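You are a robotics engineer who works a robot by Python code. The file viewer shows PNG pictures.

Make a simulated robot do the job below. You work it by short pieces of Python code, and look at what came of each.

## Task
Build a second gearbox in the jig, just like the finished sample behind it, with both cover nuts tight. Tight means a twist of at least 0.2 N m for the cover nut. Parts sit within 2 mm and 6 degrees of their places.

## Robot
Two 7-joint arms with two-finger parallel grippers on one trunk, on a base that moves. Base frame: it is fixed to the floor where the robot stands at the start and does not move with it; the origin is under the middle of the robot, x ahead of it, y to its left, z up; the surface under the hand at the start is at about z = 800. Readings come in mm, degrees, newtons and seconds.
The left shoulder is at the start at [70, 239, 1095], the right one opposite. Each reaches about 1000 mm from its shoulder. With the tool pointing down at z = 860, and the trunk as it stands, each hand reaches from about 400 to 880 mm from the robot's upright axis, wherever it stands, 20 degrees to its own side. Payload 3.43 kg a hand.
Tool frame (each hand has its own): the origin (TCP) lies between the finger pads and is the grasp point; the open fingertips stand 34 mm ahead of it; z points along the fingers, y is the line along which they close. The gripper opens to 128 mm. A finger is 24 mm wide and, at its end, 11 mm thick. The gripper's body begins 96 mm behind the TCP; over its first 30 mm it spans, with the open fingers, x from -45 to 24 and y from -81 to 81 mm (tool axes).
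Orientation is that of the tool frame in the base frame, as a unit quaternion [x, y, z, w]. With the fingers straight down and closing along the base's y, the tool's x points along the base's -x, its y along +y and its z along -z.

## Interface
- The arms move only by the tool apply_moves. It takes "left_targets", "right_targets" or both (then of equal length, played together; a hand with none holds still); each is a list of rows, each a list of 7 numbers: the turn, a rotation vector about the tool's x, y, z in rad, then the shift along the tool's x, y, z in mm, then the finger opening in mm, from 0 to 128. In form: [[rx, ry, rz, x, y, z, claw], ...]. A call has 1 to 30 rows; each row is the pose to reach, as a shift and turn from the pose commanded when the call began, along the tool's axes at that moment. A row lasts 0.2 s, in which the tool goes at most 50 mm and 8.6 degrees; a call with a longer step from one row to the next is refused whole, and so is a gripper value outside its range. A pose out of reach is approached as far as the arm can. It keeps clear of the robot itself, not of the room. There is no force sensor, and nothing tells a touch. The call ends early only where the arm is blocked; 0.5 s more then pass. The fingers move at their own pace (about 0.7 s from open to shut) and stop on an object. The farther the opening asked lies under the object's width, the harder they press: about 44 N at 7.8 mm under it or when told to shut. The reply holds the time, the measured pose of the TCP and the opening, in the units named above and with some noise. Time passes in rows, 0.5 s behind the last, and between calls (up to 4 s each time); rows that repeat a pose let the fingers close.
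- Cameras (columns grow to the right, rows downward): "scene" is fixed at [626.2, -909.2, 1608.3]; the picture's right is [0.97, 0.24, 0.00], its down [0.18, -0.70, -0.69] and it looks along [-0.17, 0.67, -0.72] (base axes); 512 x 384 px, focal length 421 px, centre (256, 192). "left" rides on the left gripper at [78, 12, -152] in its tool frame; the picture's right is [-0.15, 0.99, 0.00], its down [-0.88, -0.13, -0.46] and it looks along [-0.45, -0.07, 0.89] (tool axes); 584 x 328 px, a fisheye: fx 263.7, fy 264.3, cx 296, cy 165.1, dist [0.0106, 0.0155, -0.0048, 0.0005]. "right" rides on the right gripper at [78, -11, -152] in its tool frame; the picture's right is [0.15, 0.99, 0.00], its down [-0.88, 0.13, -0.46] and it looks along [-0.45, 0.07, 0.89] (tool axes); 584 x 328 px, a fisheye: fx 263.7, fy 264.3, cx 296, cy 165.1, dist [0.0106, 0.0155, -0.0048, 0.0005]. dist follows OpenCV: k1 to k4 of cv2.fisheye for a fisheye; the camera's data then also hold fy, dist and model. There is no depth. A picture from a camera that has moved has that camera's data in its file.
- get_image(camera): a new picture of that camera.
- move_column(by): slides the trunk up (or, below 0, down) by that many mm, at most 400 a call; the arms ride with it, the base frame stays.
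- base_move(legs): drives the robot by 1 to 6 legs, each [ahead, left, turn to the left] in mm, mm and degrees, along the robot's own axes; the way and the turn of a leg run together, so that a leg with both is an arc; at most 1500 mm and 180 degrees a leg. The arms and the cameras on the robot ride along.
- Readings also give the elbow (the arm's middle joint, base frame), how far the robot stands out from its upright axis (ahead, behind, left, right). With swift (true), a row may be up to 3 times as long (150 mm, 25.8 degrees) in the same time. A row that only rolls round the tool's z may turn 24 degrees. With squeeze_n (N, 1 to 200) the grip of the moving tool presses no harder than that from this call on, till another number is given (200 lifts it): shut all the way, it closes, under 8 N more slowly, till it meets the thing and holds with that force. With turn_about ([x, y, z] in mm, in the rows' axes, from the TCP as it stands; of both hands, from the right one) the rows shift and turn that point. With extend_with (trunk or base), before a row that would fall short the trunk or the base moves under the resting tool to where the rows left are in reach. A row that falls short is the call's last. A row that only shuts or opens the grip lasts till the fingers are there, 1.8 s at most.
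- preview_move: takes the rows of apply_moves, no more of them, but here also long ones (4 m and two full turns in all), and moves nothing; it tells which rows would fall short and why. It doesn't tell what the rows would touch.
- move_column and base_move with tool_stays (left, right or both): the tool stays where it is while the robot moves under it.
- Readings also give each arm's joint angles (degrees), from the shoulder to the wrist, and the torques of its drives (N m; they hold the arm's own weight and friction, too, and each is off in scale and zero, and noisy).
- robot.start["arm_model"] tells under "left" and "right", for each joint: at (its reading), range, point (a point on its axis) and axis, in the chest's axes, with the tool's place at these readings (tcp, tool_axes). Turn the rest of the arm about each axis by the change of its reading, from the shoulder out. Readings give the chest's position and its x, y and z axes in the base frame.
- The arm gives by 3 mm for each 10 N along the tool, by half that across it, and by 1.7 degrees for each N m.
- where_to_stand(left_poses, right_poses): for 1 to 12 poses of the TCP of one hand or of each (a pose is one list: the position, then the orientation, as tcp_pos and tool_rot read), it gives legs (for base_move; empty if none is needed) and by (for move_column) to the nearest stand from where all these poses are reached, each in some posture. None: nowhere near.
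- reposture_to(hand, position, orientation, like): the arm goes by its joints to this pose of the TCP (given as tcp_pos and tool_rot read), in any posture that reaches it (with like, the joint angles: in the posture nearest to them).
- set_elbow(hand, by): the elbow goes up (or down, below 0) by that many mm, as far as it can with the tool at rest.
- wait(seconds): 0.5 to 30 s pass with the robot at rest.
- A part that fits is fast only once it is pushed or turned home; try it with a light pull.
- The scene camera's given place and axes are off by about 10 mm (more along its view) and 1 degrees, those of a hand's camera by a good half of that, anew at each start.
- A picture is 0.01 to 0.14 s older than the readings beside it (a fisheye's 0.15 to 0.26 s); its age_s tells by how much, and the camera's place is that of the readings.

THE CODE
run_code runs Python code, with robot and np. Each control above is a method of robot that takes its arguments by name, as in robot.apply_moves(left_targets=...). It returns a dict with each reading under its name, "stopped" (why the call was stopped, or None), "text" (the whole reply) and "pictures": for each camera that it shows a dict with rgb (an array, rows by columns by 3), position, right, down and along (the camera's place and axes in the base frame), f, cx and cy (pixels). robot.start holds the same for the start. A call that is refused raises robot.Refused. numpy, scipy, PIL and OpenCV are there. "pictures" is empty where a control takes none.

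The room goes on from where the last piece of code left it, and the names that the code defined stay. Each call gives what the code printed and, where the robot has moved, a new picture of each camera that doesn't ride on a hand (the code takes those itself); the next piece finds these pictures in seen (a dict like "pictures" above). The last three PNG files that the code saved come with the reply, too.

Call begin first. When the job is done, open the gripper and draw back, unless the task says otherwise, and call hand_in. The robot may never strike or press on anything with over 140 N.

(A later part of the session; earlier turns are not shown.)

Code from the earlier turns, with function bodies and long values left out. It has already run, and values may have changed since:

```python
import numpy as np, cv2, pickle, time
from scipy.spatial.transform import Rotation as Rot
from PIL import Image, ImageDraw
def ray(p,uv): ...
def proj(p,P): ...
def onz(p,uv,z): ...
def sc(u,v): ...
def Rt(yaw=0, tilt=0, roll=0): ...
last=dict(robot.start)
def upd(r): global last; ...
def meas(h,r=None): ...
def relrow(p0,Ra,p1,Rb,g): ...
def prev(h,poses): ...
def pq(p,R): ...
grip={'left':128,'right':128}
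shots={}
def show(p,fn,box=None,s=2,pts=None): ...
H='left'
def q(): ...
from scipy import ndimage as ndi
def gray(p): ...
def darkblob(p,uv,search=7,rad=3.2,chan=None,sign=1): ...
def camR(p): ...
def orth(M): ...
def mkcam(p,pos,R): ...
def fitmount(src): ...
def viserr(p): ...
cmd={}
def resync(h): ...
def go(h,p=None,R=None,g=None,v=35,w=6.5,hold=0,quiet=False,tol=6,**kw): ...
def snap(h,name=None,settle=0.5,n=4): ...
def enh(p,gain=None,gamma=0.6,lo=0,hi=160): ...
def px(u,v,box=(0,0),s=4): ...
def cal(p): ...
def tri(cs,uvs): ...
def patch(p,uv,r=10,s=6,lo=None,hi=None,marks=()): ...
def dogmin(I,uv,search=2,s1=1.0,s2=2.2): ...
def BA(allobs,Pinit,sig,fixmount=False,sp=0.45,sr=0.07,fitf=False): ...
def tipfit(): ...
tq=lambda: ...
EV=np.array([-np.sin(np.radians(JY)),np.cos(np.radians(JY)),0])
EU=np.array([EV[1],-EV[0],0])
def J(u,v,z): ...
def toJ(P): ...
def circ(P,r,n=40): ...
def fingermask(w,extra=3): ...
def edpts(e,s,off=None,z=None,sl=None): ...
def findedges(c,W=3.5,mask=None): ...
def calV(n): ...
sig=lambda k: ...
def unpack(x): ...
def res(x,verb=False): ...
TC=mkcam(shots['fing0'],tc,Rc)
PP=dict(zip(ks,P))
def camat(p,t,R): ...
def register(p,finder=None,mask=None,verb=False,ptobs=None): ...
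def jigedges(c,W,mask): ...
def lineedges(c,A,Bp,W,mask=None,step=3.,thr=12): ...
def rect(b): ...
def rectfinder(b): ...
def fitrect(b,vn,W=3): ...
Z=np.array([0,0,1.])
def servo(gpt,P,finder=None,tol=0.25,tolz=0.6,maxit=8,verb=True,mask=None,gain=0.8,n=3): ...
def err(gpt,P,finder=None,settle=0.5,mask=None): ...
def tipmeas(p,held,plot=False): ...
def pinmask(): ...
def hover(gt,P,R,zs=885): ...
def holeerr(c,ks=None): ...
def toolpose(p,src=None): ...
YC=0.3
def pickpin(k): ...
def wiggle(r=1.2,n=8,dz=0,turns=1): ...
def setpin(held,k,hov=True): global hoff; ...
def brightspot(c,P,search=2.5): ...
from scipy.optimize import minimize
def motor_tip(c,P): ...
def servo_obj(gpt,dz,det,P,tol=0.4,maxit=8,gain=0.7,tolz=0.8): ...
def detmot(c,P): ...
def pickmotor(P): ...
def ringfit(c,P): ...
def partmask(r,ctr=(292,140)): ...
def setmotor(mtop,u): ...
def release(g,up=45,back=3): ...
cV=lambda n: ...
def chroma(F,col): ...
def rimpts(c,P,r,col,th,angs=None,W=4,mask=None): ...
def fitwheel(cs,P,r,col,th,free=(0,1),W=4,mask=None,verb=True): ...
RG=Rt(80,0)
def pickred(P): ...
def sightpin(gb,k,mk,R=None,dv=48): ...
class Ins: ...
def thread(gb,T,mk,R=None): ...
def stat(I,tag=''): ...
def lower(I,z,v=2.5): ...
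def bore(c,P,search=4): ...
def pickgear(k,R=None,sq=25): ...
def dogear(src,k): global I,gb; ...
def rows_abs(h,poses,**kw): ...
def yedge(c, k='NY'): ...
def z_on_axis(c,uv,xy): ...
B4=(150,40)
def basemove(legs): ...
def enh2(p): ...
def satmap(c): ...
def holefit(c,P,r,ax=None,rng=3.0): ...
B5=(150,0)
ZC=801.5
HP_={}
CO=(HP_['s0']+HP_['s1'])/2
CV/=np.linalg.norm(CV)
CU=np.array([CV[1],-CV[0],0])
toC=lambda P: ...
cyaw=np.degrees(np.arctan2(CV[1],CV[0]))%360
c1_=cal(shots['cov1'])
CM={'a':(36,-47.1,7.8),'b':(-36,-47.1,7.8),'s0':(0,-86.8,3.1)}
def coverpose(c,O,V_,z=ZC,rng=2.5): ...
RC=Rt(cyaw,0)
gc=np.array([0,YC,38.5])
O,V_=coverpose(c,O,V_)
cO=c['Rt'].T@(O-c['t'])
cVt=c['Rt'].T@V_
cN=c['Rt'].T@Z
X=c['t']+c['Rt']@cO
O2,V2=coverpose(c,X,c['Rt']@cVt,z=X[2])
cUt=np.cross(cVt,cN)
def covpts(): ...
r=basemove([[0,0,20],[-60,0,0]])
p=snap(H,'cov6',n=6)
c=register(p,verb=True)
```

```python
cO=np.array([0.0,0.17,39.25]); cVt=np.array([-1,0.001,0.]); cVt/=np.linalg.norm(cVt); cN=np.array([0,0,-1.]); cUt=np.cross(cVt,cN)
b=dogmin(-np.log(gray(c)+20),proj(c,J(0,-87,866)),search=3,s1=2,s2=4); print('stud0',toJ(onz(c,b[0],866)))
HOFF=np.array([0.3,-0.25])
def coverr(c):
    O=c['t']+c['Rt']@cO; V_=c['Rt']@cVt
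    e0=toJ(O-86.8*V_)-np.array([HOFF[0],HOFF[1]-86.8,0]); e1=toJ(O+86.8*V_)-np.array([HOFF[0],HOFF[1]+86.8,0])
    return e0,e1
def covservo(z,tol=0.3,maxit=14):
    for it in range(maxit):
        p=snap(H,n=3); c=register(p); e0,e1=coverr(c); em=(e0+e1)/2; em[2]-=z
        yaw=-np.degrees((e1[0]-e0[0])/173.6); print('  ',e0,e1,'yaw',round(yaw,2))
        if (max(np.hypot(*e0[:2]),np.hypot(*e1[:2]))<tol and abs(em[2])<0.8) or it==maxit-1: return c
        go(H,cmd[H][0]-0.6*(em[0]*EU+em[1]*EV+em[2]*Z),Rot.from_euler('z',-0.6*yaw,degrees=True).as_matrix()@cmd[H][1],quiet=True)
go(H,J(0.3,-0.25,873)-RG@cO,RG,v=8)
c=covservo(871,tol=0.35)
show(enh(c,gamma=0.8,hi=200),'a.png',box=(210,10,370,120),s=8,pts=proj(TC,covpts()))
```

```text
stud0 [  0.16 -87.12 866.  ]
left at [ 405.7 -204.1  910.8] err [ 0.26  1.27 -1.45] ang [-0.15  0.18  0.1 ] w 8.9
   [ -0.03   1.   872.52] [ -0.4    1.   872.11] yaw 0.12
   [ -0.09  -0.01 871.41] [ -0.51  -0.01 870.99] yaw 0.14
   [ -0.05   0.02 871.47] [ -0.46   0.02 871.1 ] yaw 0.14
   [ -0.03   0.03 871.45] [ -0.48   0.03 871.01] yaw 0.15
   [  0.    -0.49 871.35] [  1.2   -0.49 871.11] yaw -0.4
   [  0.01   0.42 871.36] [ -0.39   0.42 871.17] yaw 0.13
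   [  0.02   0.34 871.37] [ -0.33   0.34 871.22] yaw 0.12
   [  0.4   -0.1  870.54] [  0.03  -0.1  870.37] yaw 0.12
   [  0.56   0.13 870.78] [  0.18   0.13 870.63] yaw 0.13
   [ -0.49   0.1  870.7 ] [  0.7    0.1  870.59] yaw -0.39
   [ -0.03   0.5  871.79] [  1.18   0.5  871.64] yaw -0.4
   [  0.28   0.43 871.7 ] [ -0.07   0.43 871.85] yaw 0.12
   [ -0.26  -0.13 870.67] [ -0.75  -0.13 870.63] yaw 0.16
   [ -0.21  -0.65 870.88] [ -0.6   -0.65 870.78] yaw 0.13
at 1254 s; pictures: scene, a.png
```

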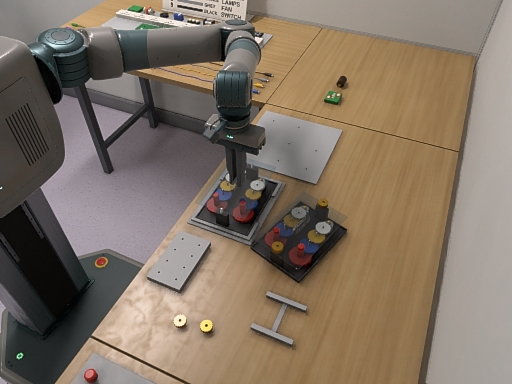

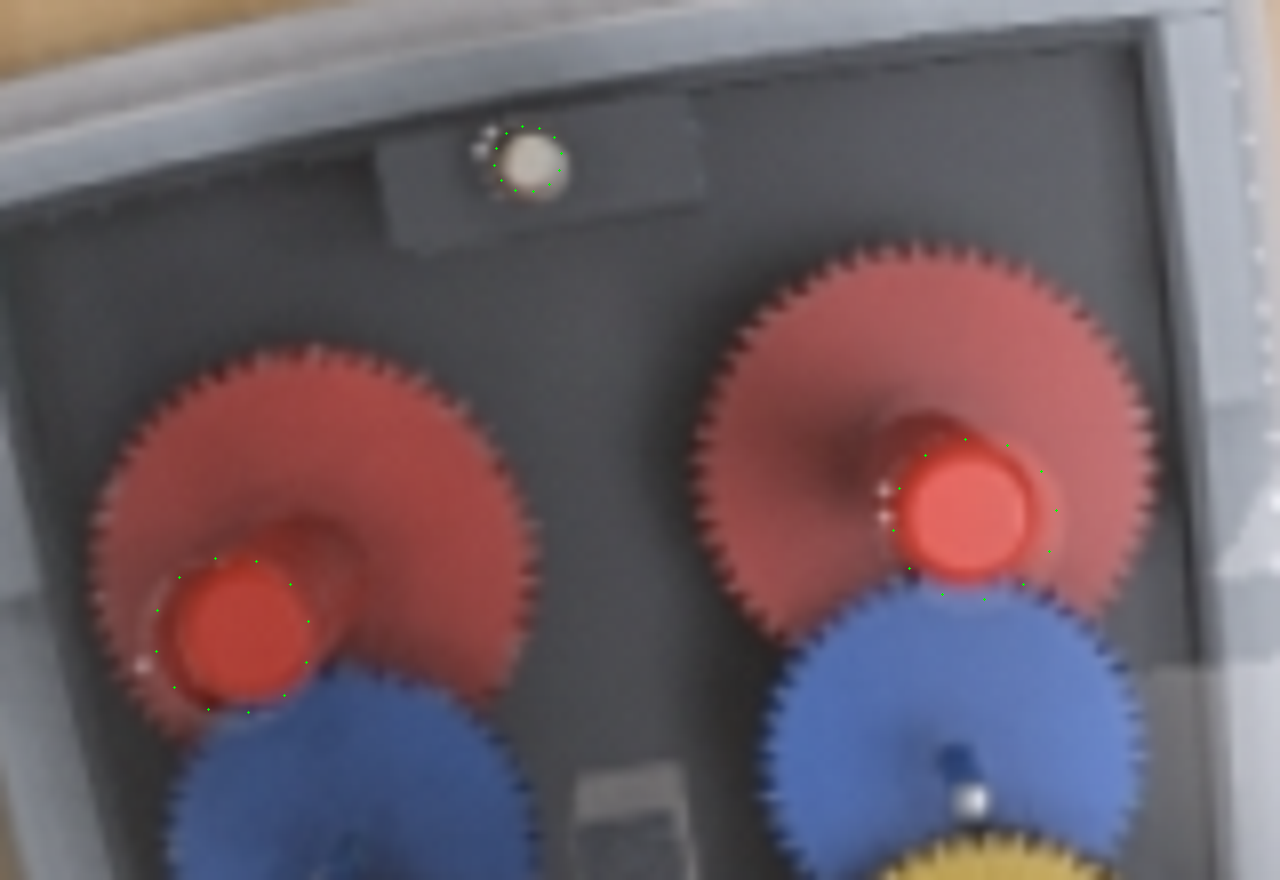

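```python
go(H,cmd[H][0]+0.35*EU+0.5*EV-2*Z,v=1,quiet=True)
def cst(tag=''):
    p=snap(H,n=3); c=register(p); e0,e1=coverr(c); zc=(cmd[H][0]+cmd[H][1]@cO)[2]; print(tag,e0,e1,'cmd z',round(zc,1),c['w'],tq()); return c,(e0[2]+e1[2])/2-zc
c,l0=cst()
ims=[]
for dz in (3,3,3,3,2,2):
    go(H,cmd[H][0]-dz*Z,v=1,quiet=True); c,l=cst()
    ims.append(np.array(show(enh(c,gamma=0.8,hi=200),None,box=(180,0,390,130),s=3,pts=proj(TC,covpts()))))
    if l-l0>2.2: break
while len(ims)%2: ims.append(ims[-1]*0)
Image.fromarray(np.vstack([np.hstack(ims[i:i+2]) for i in range(0,len(ims),2)])).save('a.png')
```

```text
[  0.35  -0.26 869.79] [ -0.09  -0.26 869.76] cmd z 869.3 8.9 [19.85  2.49  7.91  0.52  0.14 -0.38  0.66]
 [  0.83  -0.89 865.89] [  0.45  -0.89 865.85] cmd z 866.3 8.9 [20.9   1.95  6.98  0.52 -0.1  -0.42  0.66]
 [  1.19  -0.03 862.17] [  0.83  -0.03 861.85] cmd z 863.3 8.9 [19.32  2.83  7.56  0.27  0.24 -0.32  0.61]
 [  0.6   -0.9  859.23] [  0.45  -0.9  859.28] cmd z 860.3 8.9 [18.82  3.09  6.26 -0.22  0.14 -0.3   0.65]
 [  0.04  -0.07 857.11] [ -0.25  -0.07 857.22] cmd z 857.3 8.9 [20.54  2.29  7.52  0.76  0.18 -0.37  0.5 ]
 [  0.13  -0.98 855.09] [ -0.03  -0.98 855.46] cmd z 855.3 8.9 [18.54  3.27  7.35  0.41  0.07 -0.45  0.61]
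 [  0.23  -0.61 854.99] [ -0.12  -0.61 855.29] cmd z 853.3 8.9 [17.29  2.72  6.16 -0.21  0.31 -0.77  0.38]
at 1265 s; pictures: scene, a.png
```

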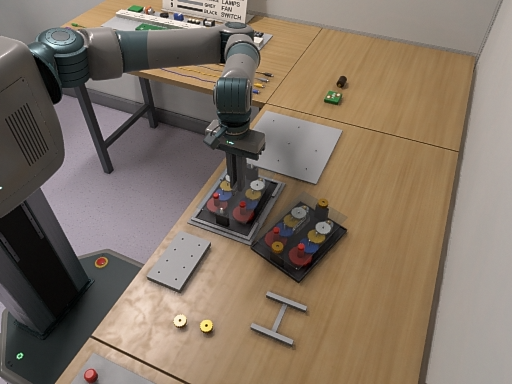

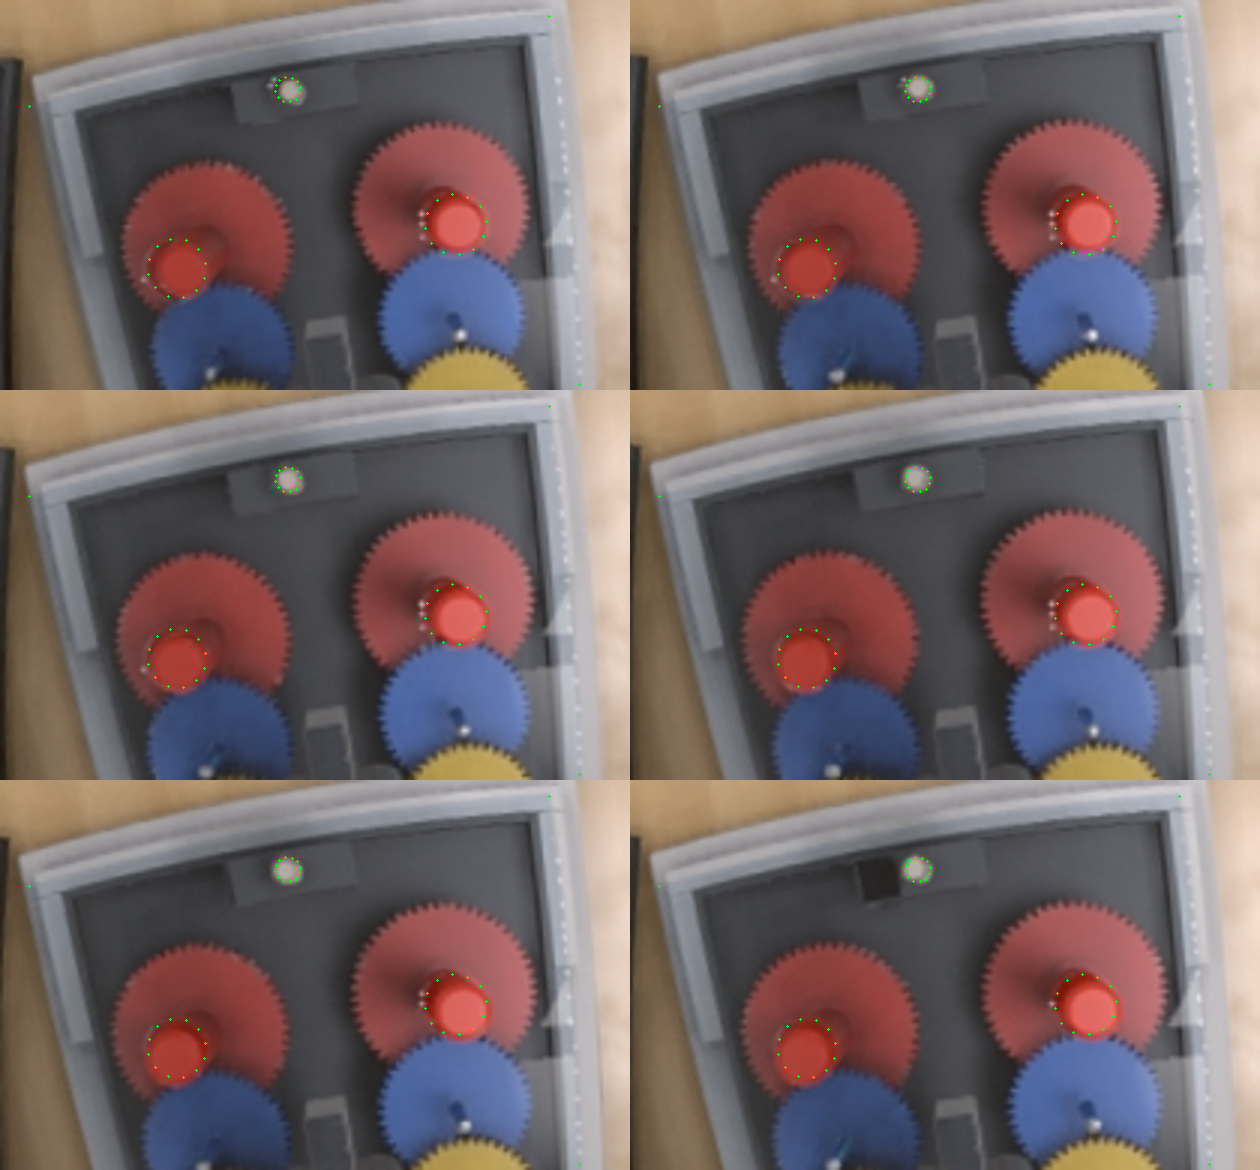

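```python
release(26,up=45,back=1.0)
go(H,J(0,20,930),Rt(120,0),g=128,quiet=True)
go(H,J(-15,0,912),Rt(170,-25),quiet=True)
p=snap(H,'chk4'); c3=register(p,verb=True)
pts=[J(u+0.3,v-0.25,855) for u in (-65.6,65.6) for v in (-97.5,97.5)]+[J(0.3,v-0.25,z) for v in (-86.8,86.8) for z in (856.6,866)]
show(enh(c3,gamma=0.8,hi=200),'a.png',box=(150,0,450,200),s=5,pts=proj(c3,pts))
go(H,J(0,-60,950),Rt(170,0),quiet=True)
go(H,(410,-545,905),Rt(170,0),g=50); print(q())
p=snap(H,'nut1'); c=cal(p); show(c,'b.png',box=(200,20,400,200),s=5,pts=proj(c,[PP['OnutA'],PP['OnutB']]))
```

```text
reg [ 0.06  0.6  -0.65 -0.05 -0.16  0.1 ] h-v 16 0.17 h+v 20 0.02 h-u 7 0.36 h+u 11 0.13 p-v 17 -0.32 p+v 21 -0.05 p-u 30 0.05
left at [ 410.7 -544.7  904.4] err [ 0.7  0.3 -0.6] ang [-0.08  0.35 -0.1 ] w 50.5
[84.3, 8.4, -81.4, 93.2, -95.1, 97.8, 85.2]
at 1278 s; pictures: scene, a.png, b.png
```

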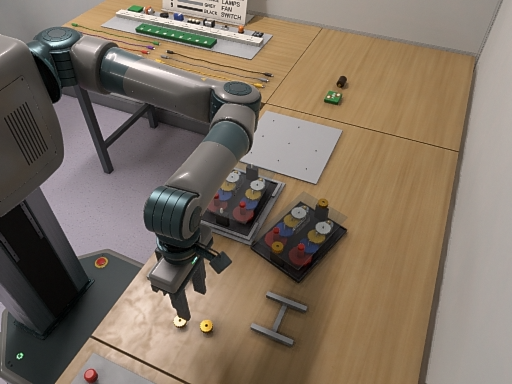

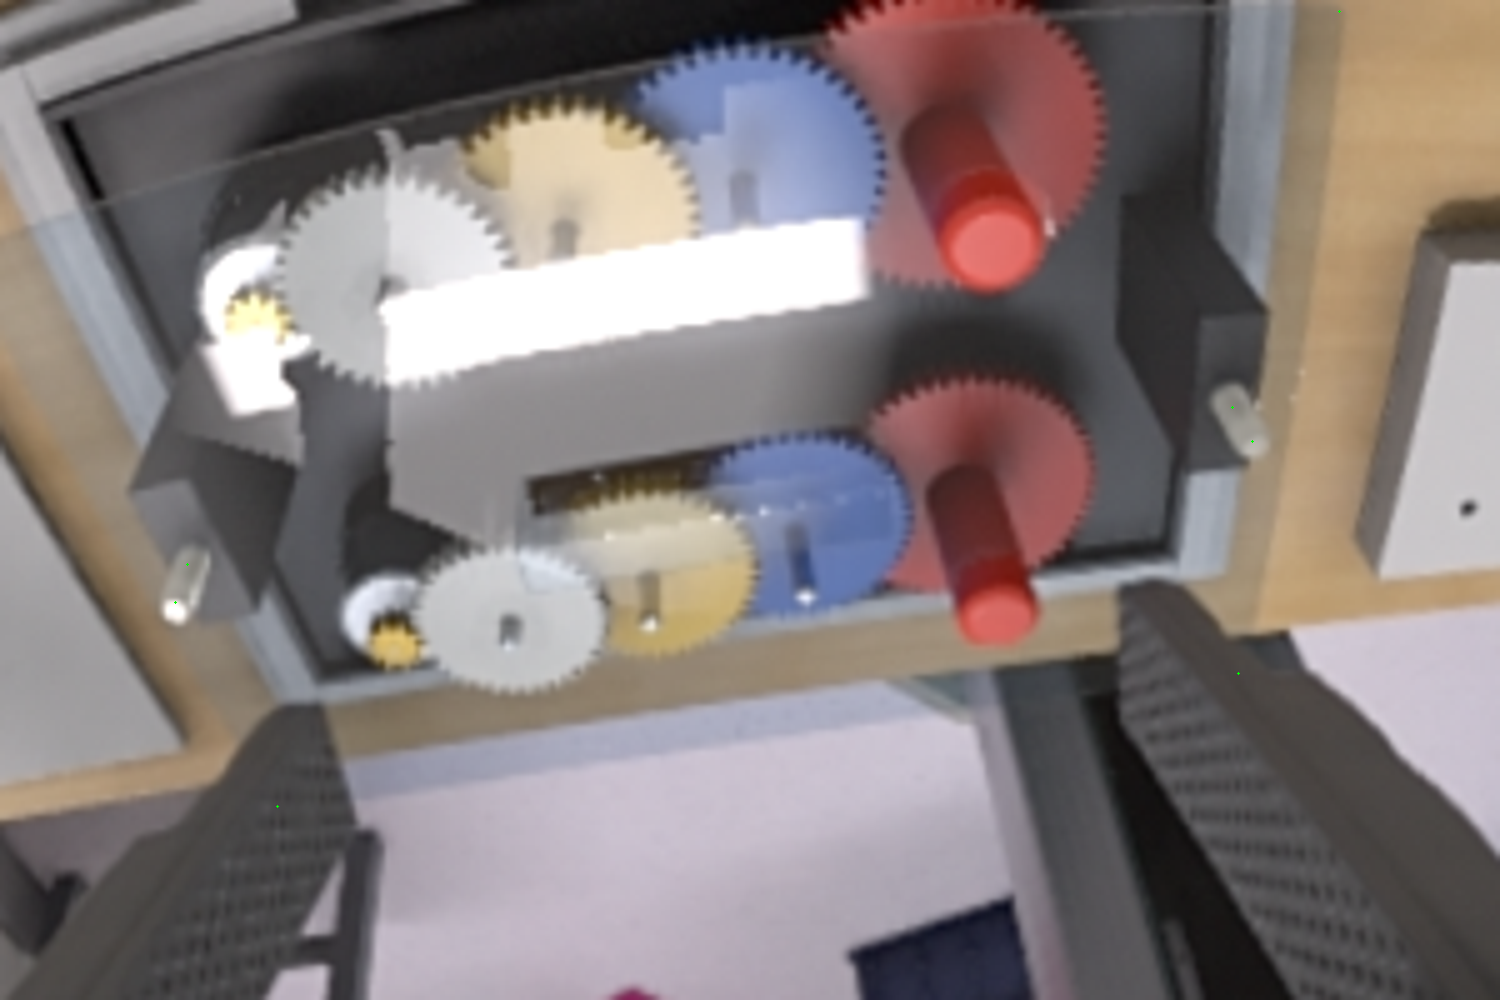

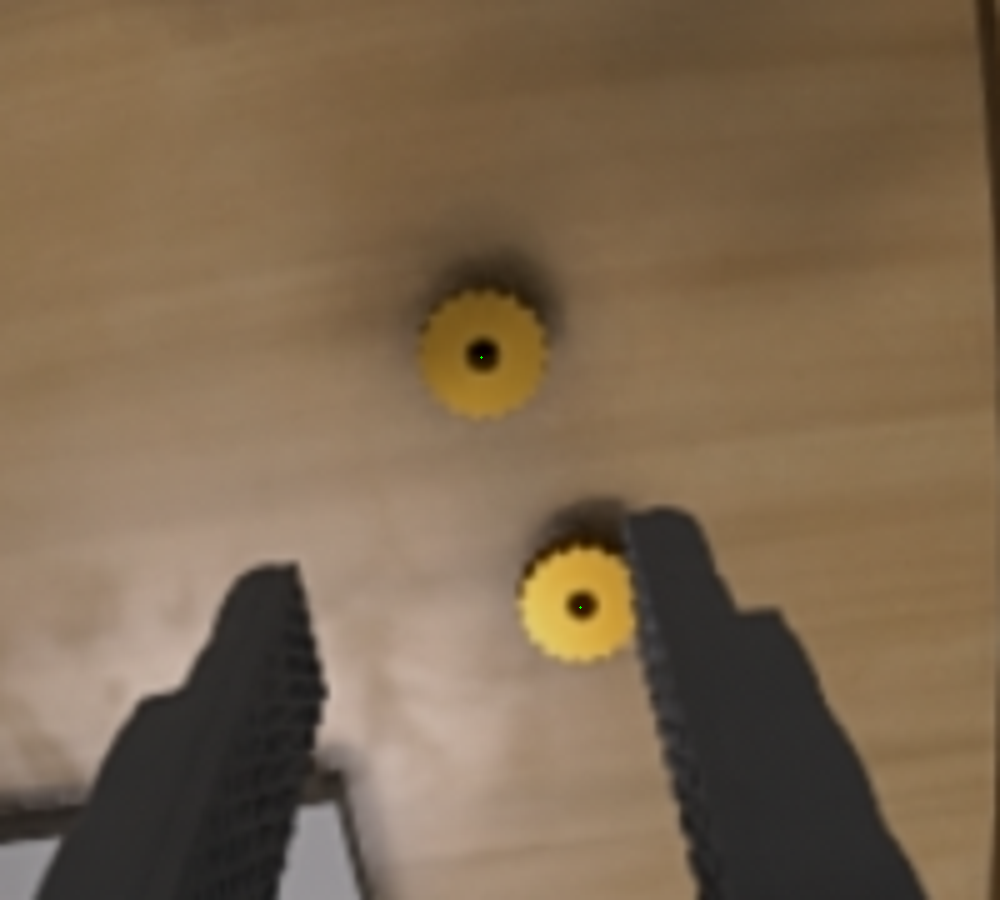

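```python
gn=np.array([0,YC,34-10.]); NH=14.0
def detnut(c,P):
    b=darkblob(c,proj(c,P),search=5,rad=5.5); assert b[1]>0.25,b
    return onz(c,b[0],P[2])
def picknut(P,R):
    go(H,g=42,quiet=True)
    hover(gn,P+22*Z,R,zs=880)
    c,P=servo_obj(gn,22,detnut,P,tol=1.0,tolz=1.5)
    go(H,cmd[H][0]-22*Z,v=8,quiet=True)
    c,P=servo_obj(gn,0,detnut,P,tol=0.5,gain=0.6)
    go(H,g=30,quiet=True); go(H,g=0,hold=3,quiet=True,squeeze_n=25)
    p=snap(H); c=cal(p); P=detnut(c,P); top=c['Rt'].T@(P-c['t']); d=c['Rt'].T@(-Z); print('closed',p['w'],top,d)
    ims=[show(c,None,box=(260,110,330,180),s=8,pts=proj(c,np.vstack([circ(P,12.4),P])))]
    go(H,cmd[H][0]+60*Z,v=12,quiet=True)
    p=snap(H); b=darkblob(p,proj(TC,top),search=3,rad=5.5); print('moved px',b[0]-proj(TC,top),p['w'])
    ims.append(show(p,None,box=(260,110,330,180),s=8,pts=[b[0]]))
    Image.fromarray(np.hstack([np.array(i) for i in ims])).save('c.png')
    return top+NH*d
gb=picknut(np.r_[PP['OnutA'][:2],814.],Rt(170,0))
RN=Rt(235,0); T1=J(0.3,86.55,866); T0=J(0.3,-87.05,866)
mk=partmask(26,(294,142))
hover(gb,T1+30*Z-45*(RN@np.array([1,0,0])),RN,zs=905); print(q())
p=snap(H,n=5); c=register(p,mask=mk,verb=True)
b=dogmin(-np.log(gray(c)+20),proj(c,T1),search=3,s1=2,s2=4); print('stud',toJ(onz(c,b[0],866)))
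show(enh(c,gamma=0.8,hi=200),'a.png',box=(220,20,380,180),s=6,pts=proj(c,[T1,T1-10*Z]))
```

```text
obj [  92.47 -339.91  814.  ] e [-0.61  1.19  0.69]
  obj [  92.24 -339.77  814.  ] e [ 0.35  0.21 -0.06]
  obj [  92.74 -340.67  814.  ] e [ 0.3  -0.53 -1.25]
  obj [  92.61 -340.62  814.  ] e [ 0.52  0.39 -0.71]
  obj [  92.01 -340.91  814.  ] e [-0.03  0.05 -0.19]
closed 23.4 [-0.02  0.18 25.  ] [ 0. -0.  1.]
moved px [-0.03  0.14] 23.4
[86.6, 62.3, -79.6, 126.6, -86.9, 96.9, 130.7]
reg [ 0.39 -1.18 -0.5   0.33  0.04  0.04] h-v 13 0.30 h+v 26 0.03 h-u 11 0.10 h+u 22 -0.01 p-v 16 -0.07 p+v 30 0.07 p-u 34 -0.18 p+u 65 -0.08
stud [  0.64  85.9  866.  ]
at 1296 s; pictures: scene, c.png, a.png
```

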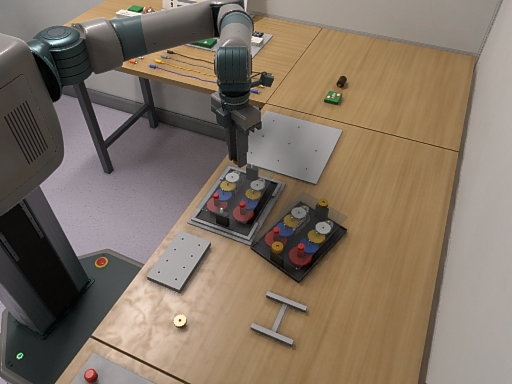

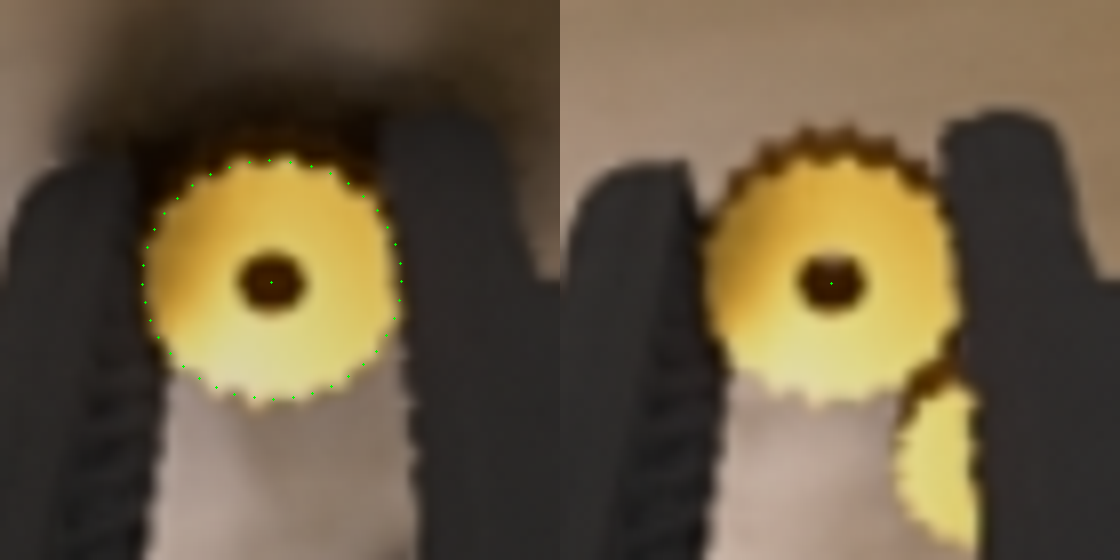

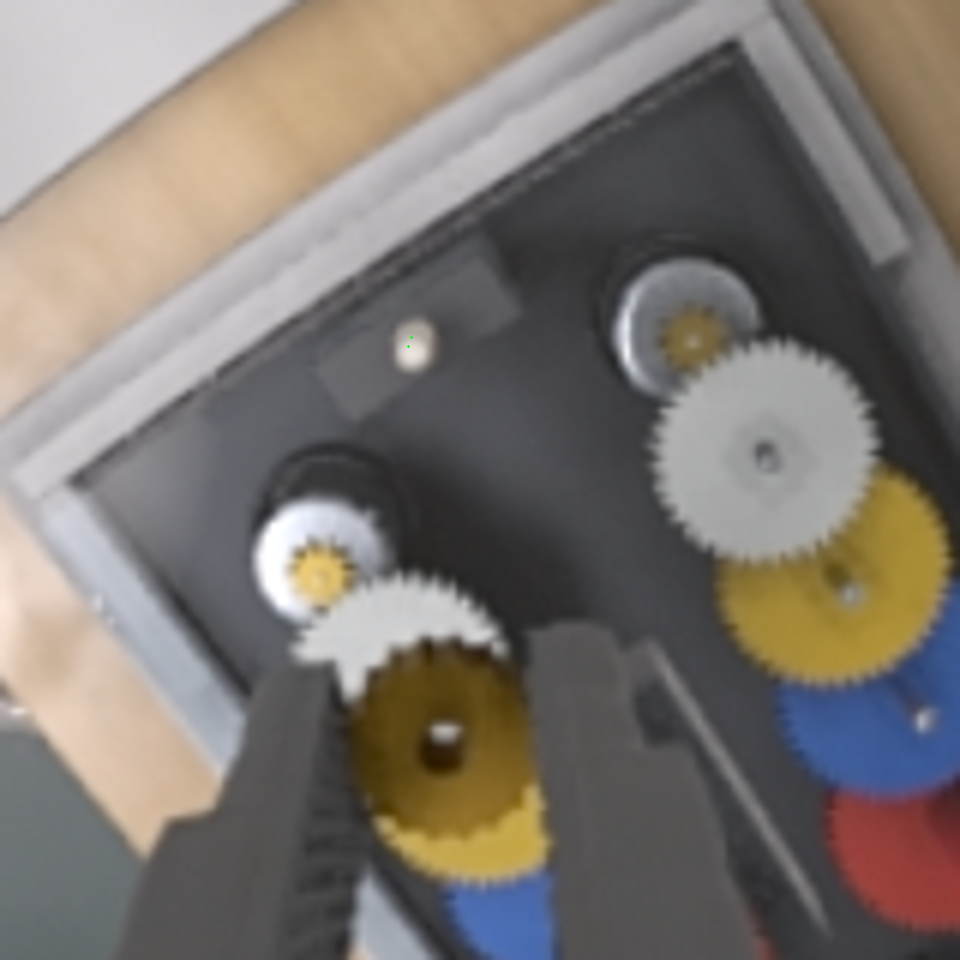

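```python
def nuton(gb,T,R):
    I=Ins(); I.gb=gb; I.T=T; I.mk=mk
    go(H,T+30*Z-R@gb,v=15,quiet=True); go(H,T+4*Z-R@gb,v=8,quiet=True)
    c=servo(gb,T+2.5*Z,mask=mk,tol=0.3,gain=0.55,maxit=12,verb=False); print('aligned',c['e'],c['dx'],[(g[0],len(g[1])) for g in c['G']])
    I.off=cmd[H][0]+cmd[H][1]@gb-(c['t']+c['Rt']@gb)
    for z in (865,863,861,859,857,855):
        lower(I,z,v=1)
        if I.lag>1.9: break
    show(enh(I.c,gamma=0.8,hi=200),'a.png',box=(250,100,340,190),s=8)
    return I
I=nuton(gb,J(0.5,86.1,866),RN)
```

```text
aligned [0.15 0.23 0.45] [-0.8  -1.06 -1.14 -0.01 -0.01  0.  ] [('h+v', 13), ('h+u', 20), ('p+v', 30), ('p-u', 7), ('p+u', 56)]
   [-0.81  0.02] z 864.8 lag -0.2 23.4 [17.68  0.82  6.58 -0.17  0.1  -0.4   0.63]
   [ 0.17 -0.24] z 863.1 lag 0.1 23.4 [16.42  1.42  7.7   0.2   0.04 -0.27  0.64]
   [-0.35 -0.07] z 860.9 lag -0.1 23.4 [16.39  1.29  7.74 -0.73  0.01 -0.43  0.65]
   [-0.49 -0.07] z 859.8 lag 0.8 23.4 [14.37  2.49  6.67  0.21  0.12 -0.19  0.59]
   [-0.55 -0.06] z 859.9 lag 2.9 23.4 [13.28  1.17  5.58  0.5   0.25 -0.25  0.71]
at 1310 s; pictures: scene, a.png
```

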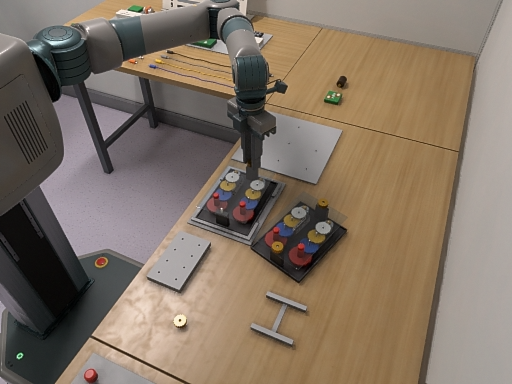

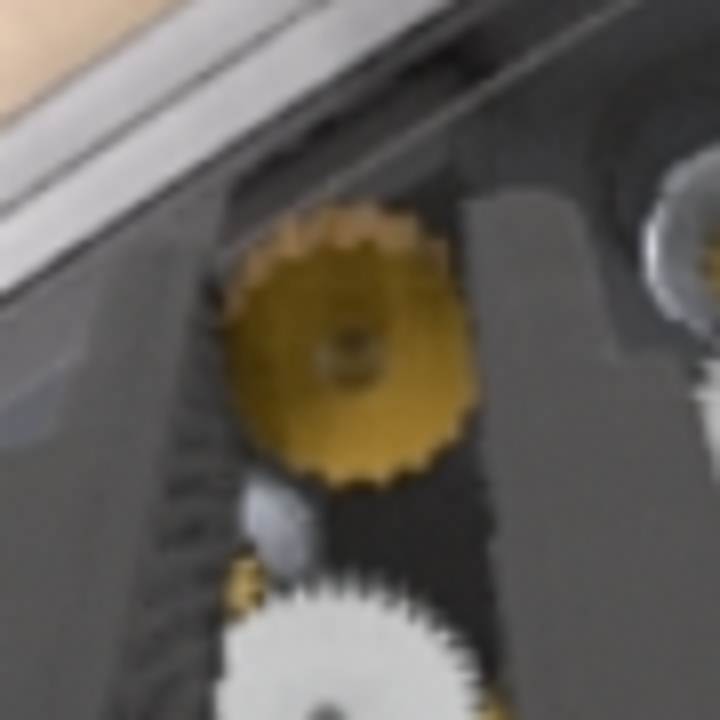

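```python
def yawof(R): return np.degrees(np.arctan2(-R[1,0],-R[0,0]))
def turn(I,deg,dz=0,w=10):
    p0,Ra=cmd[H][0].copy(),cmd[H][1].copy(); A=p0+Ra@I.gb; n=int(np.ceil(abs(deg)/w)); poses=[]
    for i in range(1,n+1):
        R=Ra@Rot.from_euler('z',-deg*i/n,degrees=True).as_matrix()   # about the tool's own axis
        poses.append((A-dz*Z*i/n-R@I.gb,R,grip[H]))
    for i in range(0,n,30): rows_abs(H,poses[i:i+30])
def t7(n=4):
    v=[last[H+'_joint torques'][6]]
    for i in range(n-1): v.append(upd(robot.wait(seconds=0.5))[H+'_joint torques'][6])
    return float(np.mean(v))
def nstat(I,n=3):
    t=t7(n); p=snap(H,n=2,settle=0); c=register(p,mask=I.mk); X=c['t']+c['Rt']@I.gb
    I.z=X[2]; I.lag=X[2]-(cmd[H][0]+cmd[H][1]@I.gb-I.off)[2]; I.t=t; I.c=c
    dy=(yawof(c['Rt'])-yawof(cmd[H][1])+180)%360-180
    print('yaw %.0f j7 %.0f t7 %.2f yawlag %.2f z %.1f lag %.1f'%(yawof(cmd[H][1])%360,q()[6],t,dy,I.z,I.lag),toJ(X)[:2],c['w'])
go(H,cmd[H][0]+1.0*Z-0.3*EU,v=1,quiet=True)
T7=t7(8); print('zero',T7)
for i in range(9):
    turn(I,-30,dz=max(min(1.8-I.lag,0.6),0) if i else 0,w=8); nstat(I)
    if T7-I.t>0.22 or q()[6]<-135: break
show(enh(I.c,gamma=0.8,hi=200),'a.png',box=(250,100,340,190),s=8)
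```

```text
zero 0.6487499999999999
yaw 205 j7 92 t7 0.64 yawlag 0.16 z 859.6 lag 1.6 [-0.32 86.03] 23.4
yaw 175 j7 62 t7 0.62 yawlag 0.10 z 859.1 lag 1.4 [-0.17 86.79] 23.4
yaw 145 j7 32 t7 0.60 yawlag 0.32 z 859.5 lag 2.1 [-0.42 86.82] 23.4
yaw 115 j7 2 t7 0.67 yawlag 0.37 z 859.4 lag 2.1 [-0.06 86.74] 23.4
yaw 85 j7 -28 t7 0.55 yawlag 0.32 z 859.9 lag 2.5 [ 0.03 86.73] 23.4
yaw 55 j7 -58 t7 0.59 yawlag 0.45 z 859.2 lag 1.8 [ 0.14 86.63] 23.4
yaw 25 j7 -88 t7 0.64 yawlag 0.31 z 858.8 lag 1.5 [ 0.12 86.51] 23.4
yaw 355 j7 -118 t7 0.61 yawlag 0.26 z 858.8 lag 1.8 [-0.05 86.19] 23.4
yaw 325 j7 -148 t7 0.51 yawlag 0.25 z 858.8 lag 1.8 [ 0.01 85.49] 23.4
at 1336 s; pictures: scene, a.png
```

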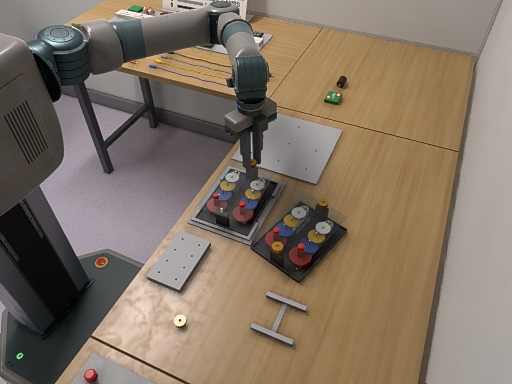

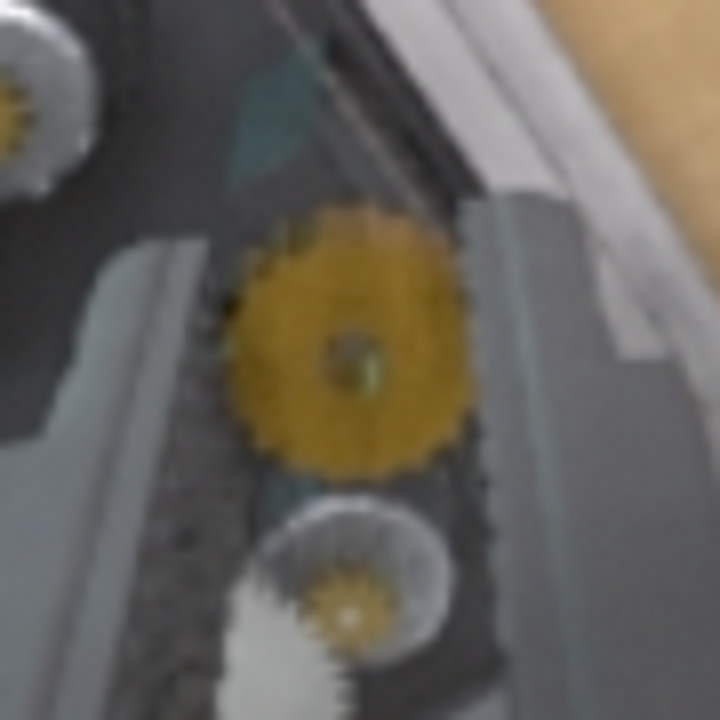

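```python
def regrip(I,j7=150,sq=25):
    go(H,cmd[H][0]+max(I.lag,0)*Z,v=1,quiet=True)
    go(H,g=36,hold=1,quiet=True)
    turn(I,j7-q()[6],w=18)
    go(H,g=29,quiet=True); go(H,g=0,hold=3,quiet=True,squeeze_n=sq)
    nstat(I,2)
def stroke(I,step=20,lim=0.2):
    while q()[6]>-165+step:
        turn(I,-step,dz=max(min(1.5-I.lag,1.0),0),w=7); nstat(I,2)
        if T7-I.t>lim:
            I.t=t7(5); print('   recheck',round(T7-I.t,2))
            if T7-I.t>lim*0.8: return True
    return False
regrip(I); tight=stroke(I); print(tight)
```

```text
yaw 263 j7 149 t7 0.61 yawlag -0.25 z 859.0 lag 0.2 [ 0.65 85.72] 23.9
yaw 243 j7 129 t7 0.65 yawlag 0.01 z 858.6 lag 0.9 [ 0.03 85.88] 23.9
yaw 223 j7 109 t7 0.53 yawlag -0.17 z 858.6 lag 1.5 [ 0.21 85.8 ] 23.9
yaw 203 j7 89 t7 0.56 yawlag -0.09 z 858.1 lag 1.0 [-0.15 86.03] 23.9
yaw 183 j7 69 t7 0.58 yawlag -0.09 z 858.0 lag 1.4 [ 0.28 86.55] 23.9
yaw 163 j7 49 t7 0.68 yawlag -0.18 z 857.9 lag 1.4 [ 0.09 86.54] 23.9
yaw 143 j7 29 t7 0.54 yawlag -0.09 z 858.3 lag 1.9 [ 0.47 86.69] 23.9
yaw 123 j7 9 t7 0.49 yawlag 0.23 z 857.0 lag 0.7 [ 1.21 87.29] 23.9
yaw 103 j7 -11 t7 0.63 yawlag 0.09 z 858.9 lag 3.4 [ 0.17 86.55] 23.9
yaw 83 j7 -31 t7 0.59 yawlag 0.11 z 858.5 lag 3.0 [ 0.38 86.72] 23.9
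yaw 63 j7 -51 t7 0.62 yawlag -0.09 z 857.9 lag 2.4 [ 0.15 86.77] 23.9
yaw 43 j7 -71 t7 0.52 yawlag -0.23 z 857.8 lag 2.3 [ 0.18 86.74] 23.9
yaw 23 j7 -91 t7 0.64 yawlag -0.16 z 857.5 lag 1.9 [ 0.15 86.52] 23.9
yaw 3 j7 -111 t7 0.60 yawlag -0.08 z 857.8 lag 2.2 [-0.11 86.14] 23.9
yaw 343 j7 -131 t7 0.54 yawlag -0.13 z 857.6 lag 2.1 [-0.17 85.96] 23.9
yaw 323 j7 -151 t7 0.55 yawlag -0.21 z 857.8 lag 2.3 [-0.17 85.54] 23.9
False
at 1369 s; pictures: scene
```

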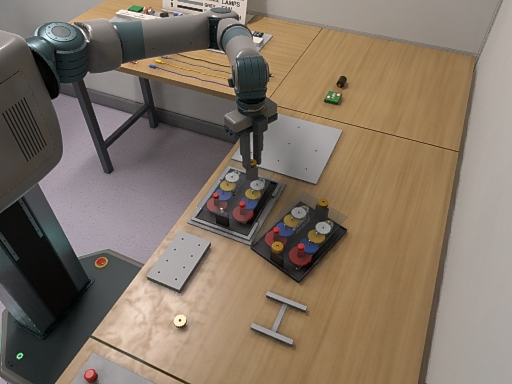

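```python
def stroke(I,step=20,lim=0.2):
    while q()[6]>-165+step:
        turn(I,-step,dz=max(min(0.8-I.lag,0.6),0),w=7); nstat(I,2)
        if T7-I.t>lim:
            I.t=t7(5); print('   recheck',round(T7-I.t,2))
            if T7-I.t>lim*0.8: return True
    return False
regrip(I); tight=stroke(I); print(tight)
show(enh(I.c,gamma=0.8,hi=200),'a.png',box=(250,100,340,190),s=8)
```

```text
yaw 264 j7 150 t7 0.67 yawlag -0.16 z 858.2 lag 0.4 [ 0.11 85.95] 23.9
yaw 244 j7 130 t7 0.61 yawlag -0.07 z 857.8 lag 0.4 [-0.24 85.97] 23.9
yaw 224 j7 110 t7 0.64 yawlag 0.03 z 858.0 lag 1.0 [ 0.14 85.8 ] 23.9
yaw 204 j7 90 t7 0.62 yawlag -0.08 z 857.1 lag 0.1 [-0.31 85.9 ] 23.9
yaw 184 j7 70 t7 0.59 yawlag -0.12 z 857.2 lag 0.8 [-0.07 86.23] 23.9
yaw 164 j7 50 t7 0.56 yawlag -0.16 z 857.1 lag 0.7 [ 0.04 86.34] 23.9
yaw 144 j7 30 t7 0.62 yawlag -0.20 z 857.4 lag 1.1 [ 0.26 86.54] 23.9
yaw 124 j7 10 t7 0.63 yawlag -0.08 z 857.1 lag 0.8 [ 0.26 86.54] 23.9
yaw 104 j7 -10 t7 0.61 yawlag -0.15 z 857.8 lag 1.5 [-0.16 86.37] 23.9
yaw 84 j7 -30 t7 0.63 yawlag 0.07 z 857.8 lag 1.5 [ 0.18 86.42] 23.9
yaw 64 j7 -50 t7 0.58 yawlag -0.07 z 857.3 lag 1.0 [ 0.15 86.47] 23.9
yaw 44 j7 -70 t7 0.58 yawlag -0.16 z 857.2 lag 0.9 [-0.16 86.55] 23.9
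yaw 24 j7 -90 t7 0.59 yawlag -0.08 z 856.7 lag 0.4 [-0.16 86.37] 23.9
yaw 4 j7 -110 t7 0.73 yawlag -0.17 z 856.8 lag 0.9 [-0.28 86.17] 23.9
yaw 344 j7 -130 t7 0.64 yawlag -0.01 z 856.8 lag 0.9 [-0.34 85.97] 23.9
yaw 324 j7 -150 t7 0.60 yawlag -0.19 z 856.9 lag 1.0 [-0.28 85.6 ] 23.9
False
at 1403 s; pictures: scene, a.png
```

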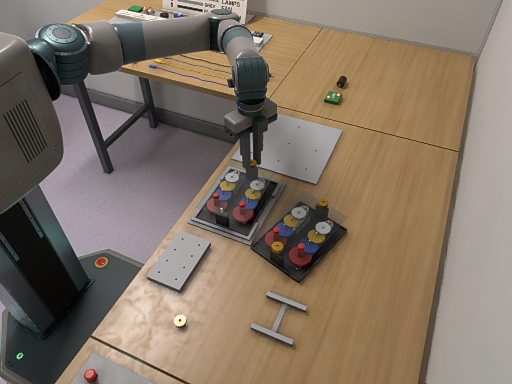

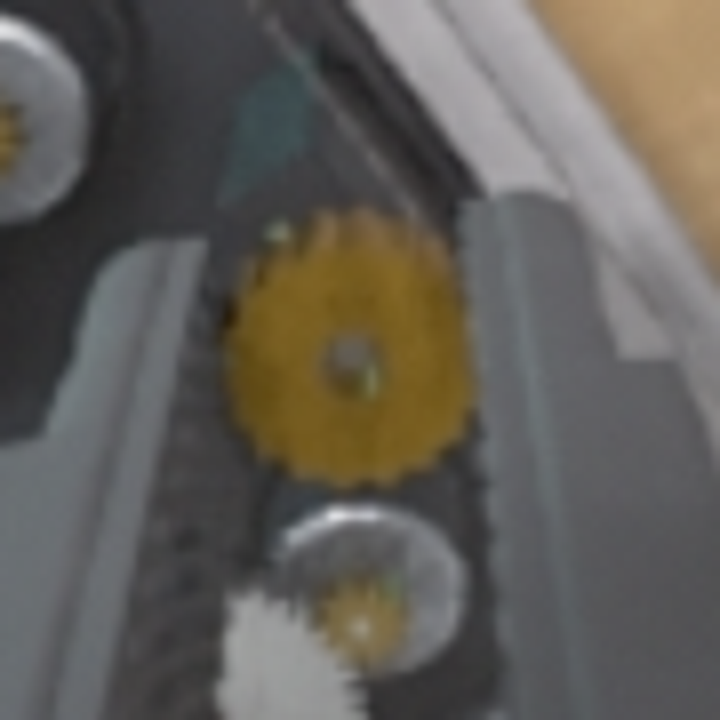

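```python
regrip(I); tight=stroke(I,step=12); print(tight)
show(enh(I.c,gamma=0.8,hi=200),'a.png',box=(250,100,340,190),s=8)
```

```text
yaw 263 j7 150 t7 0.66 yawlag -0.10 z 857.3 lag 0.5 [ 0.1  86.26] 23.4
yaw 251 j7 138 t7 0.57 yawlag 0.28 z 856.8 lag 0.2 [-0.14 86.08] 23.4
yaw 239 j7 126 t7 0.59 yawlag 0.14 z 857.1 lag 1.1 [-0.03 86.28] 23.4
yaw 227 j7 114 t7 0.62 yawlag -0.11 z 856.8 lag 0.8 [ 0.23 86.28] 23.4
yaw 215 j7 102 t7 0.51 yawlag 0.03 z 857.0 lag 1.0 [ 0.24 86.05] 23.4
yaw 203 j7 90 t7 0.61 yawlag -0.19 z 856.2 lag 0.2 [ 0.17 86.25] 23.4
yaw 191 j7 78 t7 0.63 yawlag 0.04 z 856.1 lag 0.7 [ 0.25 86.25] 23.4
yaw 179 j7 66 t7 0.56 yawlag -0.34 z 856.5 lag 1.3 [ 0.71 86.53] 23.4
yaw 167 j7 54 t7 0.61 yawlag 0.04 z 856.2 lag 0.9 [ 0.37 86.38] 23.4
yaw 155 j7 42 t7 0.58 yawlag -0.11 z 856.4 lag 1.1 [ 0.31 86.21] 23.4
yaw 143 j7 30 t7 0.60 yawlag -0.03 z 856.7 lag 1.4 [ 0.41 86.23] 23.4
yaw 131 j7 18 t7 0.56 yawlag 0.19 z 855.3 lag 0.1 [ 1.48 86.9 ] 23.4
yaw 119 j7 6 t7 0.52 yawlag 0.34 z 857.2 lag 2.6 [-0.02 85.65] 23.4
yaw 107 j7 -6 t7 0.53 yawlag 0.01 z 855.7 lag 1.1 [ 0.1  86.49] 23.4
yaw 95 j7 -18 t7 0.64 yawlag 0.07 z 857.6 lag 2.9 [ 0.24 85.71] 23.4
yaw 83 j7 -30 t7 0.52 yawlag -0.13 z 857.2 lag 2.5 [-0.08 85.83] 23.4
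yaw 71 j7 -42 t7 0.58 yawlag 0.06 z 856.6 lag 1.9 [ 1.37 85.71] 23.4
yaw 59 j7 -54 t7 0.61 yawlag -0.10 z 856.5 lag 1.8 [-0.25 85.97] 23.4
yaw 47 j7 -66 t7 0.45 yawlag 0.13 z 856.3 lag 1.7 [-0.27 86.13] 23.4
yaw 35 j7 -78 t7 0.51 yawlag -0.00 z 856.2 lag 1.5 [-0.37 86.16] 23.4
yaw 23 j7 -90 t7 0.75 yawlag -0.05 z 856.0 lag 1.4 [-0.38 86.05] 23.4
yaw 11 j7 -102 t7 0.55 yawlag 0.20 z 855.8 lag 1.2 [-0.61 86.11] 23.4
yaw 359 j7 -114 t7 0.55 yawlag 0.07 z 856.2 lag 1.5 [-0.72 86.01] 23.4
yaw 347 j7 -126 t7 0.56 yawlag 0.02 z 856.1 lag 1.5 [-0.72 85.9 ] 23.4
yaw 335 j7 -138 t7 0.58 yawlag -0.04 z 856.2 lag 1.6 [-0.74 85.89] 23.4
yaw 323 j7 -150 t7 0.57 yawlag 0.05 z 854.5 lag -0.1 [-0.78 85.83] 23.4
yaw 311 j7 -162 t7 0.61 yawlag -0.03 z 855.8 lag 1.8 [-1.2  85.78] 23.4
False
at 1450 s; pictures: scene, a.png
```

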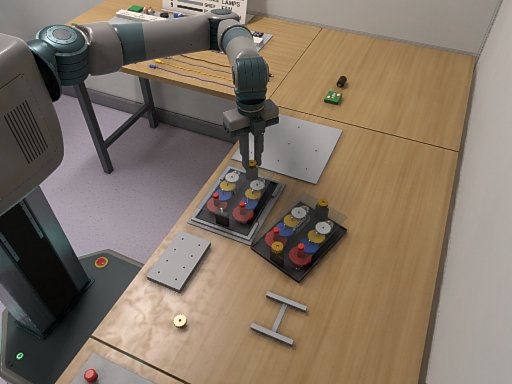

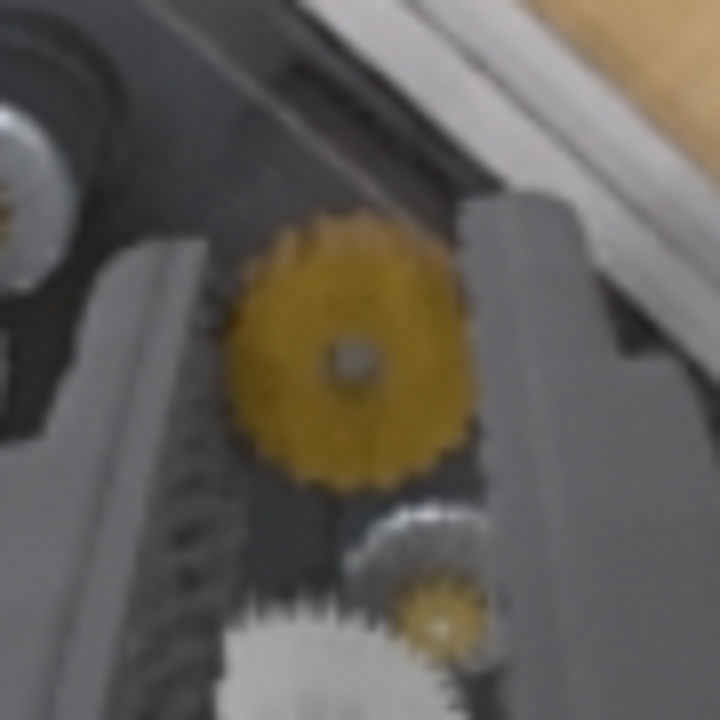

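```python
go(H,cmd[H][0]+2*Z,v=1,quiet=True); go(H,g=38,hold=1,quiet=True); go(H,cmd[H][0]+45*Z,v=10,quiet=True)
def nutview(v,name):
    go(H,J(0,v*0.8,945),Rt(80,0),g=100,quiet=True,w=8)
    go(H,J(-5,v*0.8,940),Rt(170,-10),quiet=True,w=8)
    go(H,J(-45,v*0.8,915),Rt(170,-28),quiet=True)
    p=snap(H,name,n=6); c=register(p,verb=True); return c
c=nutview(86.3,'nv1')
uv=proj(c,J(0,86.2,870)); print(uv)
mod=np.vstack([circ(J(0,86.2,870.6),12.4,24),circ(J(0,86.2,856.6),12.4,24),[J(0,86.2,870.6)]])
show(enh(c,gamma=0.8,hi=200),'a.png',box=(uv[0]-40,uv[1]-45,uv[0]+40,uv[1]+35),s=12,pts=proj(c,mod))
```

```text
reg [ 0.35 -0.02 -1.86 -0.09  0.03  0.  ] h-v 13 0.38 h+v 2 0.04 h-u 6 0.37 p-v 11 -0.27 p+v 8 -0.03 p-u 55 -0.19
[254.75  72.31]
at 1463 s; pictures: scene, a.png
```

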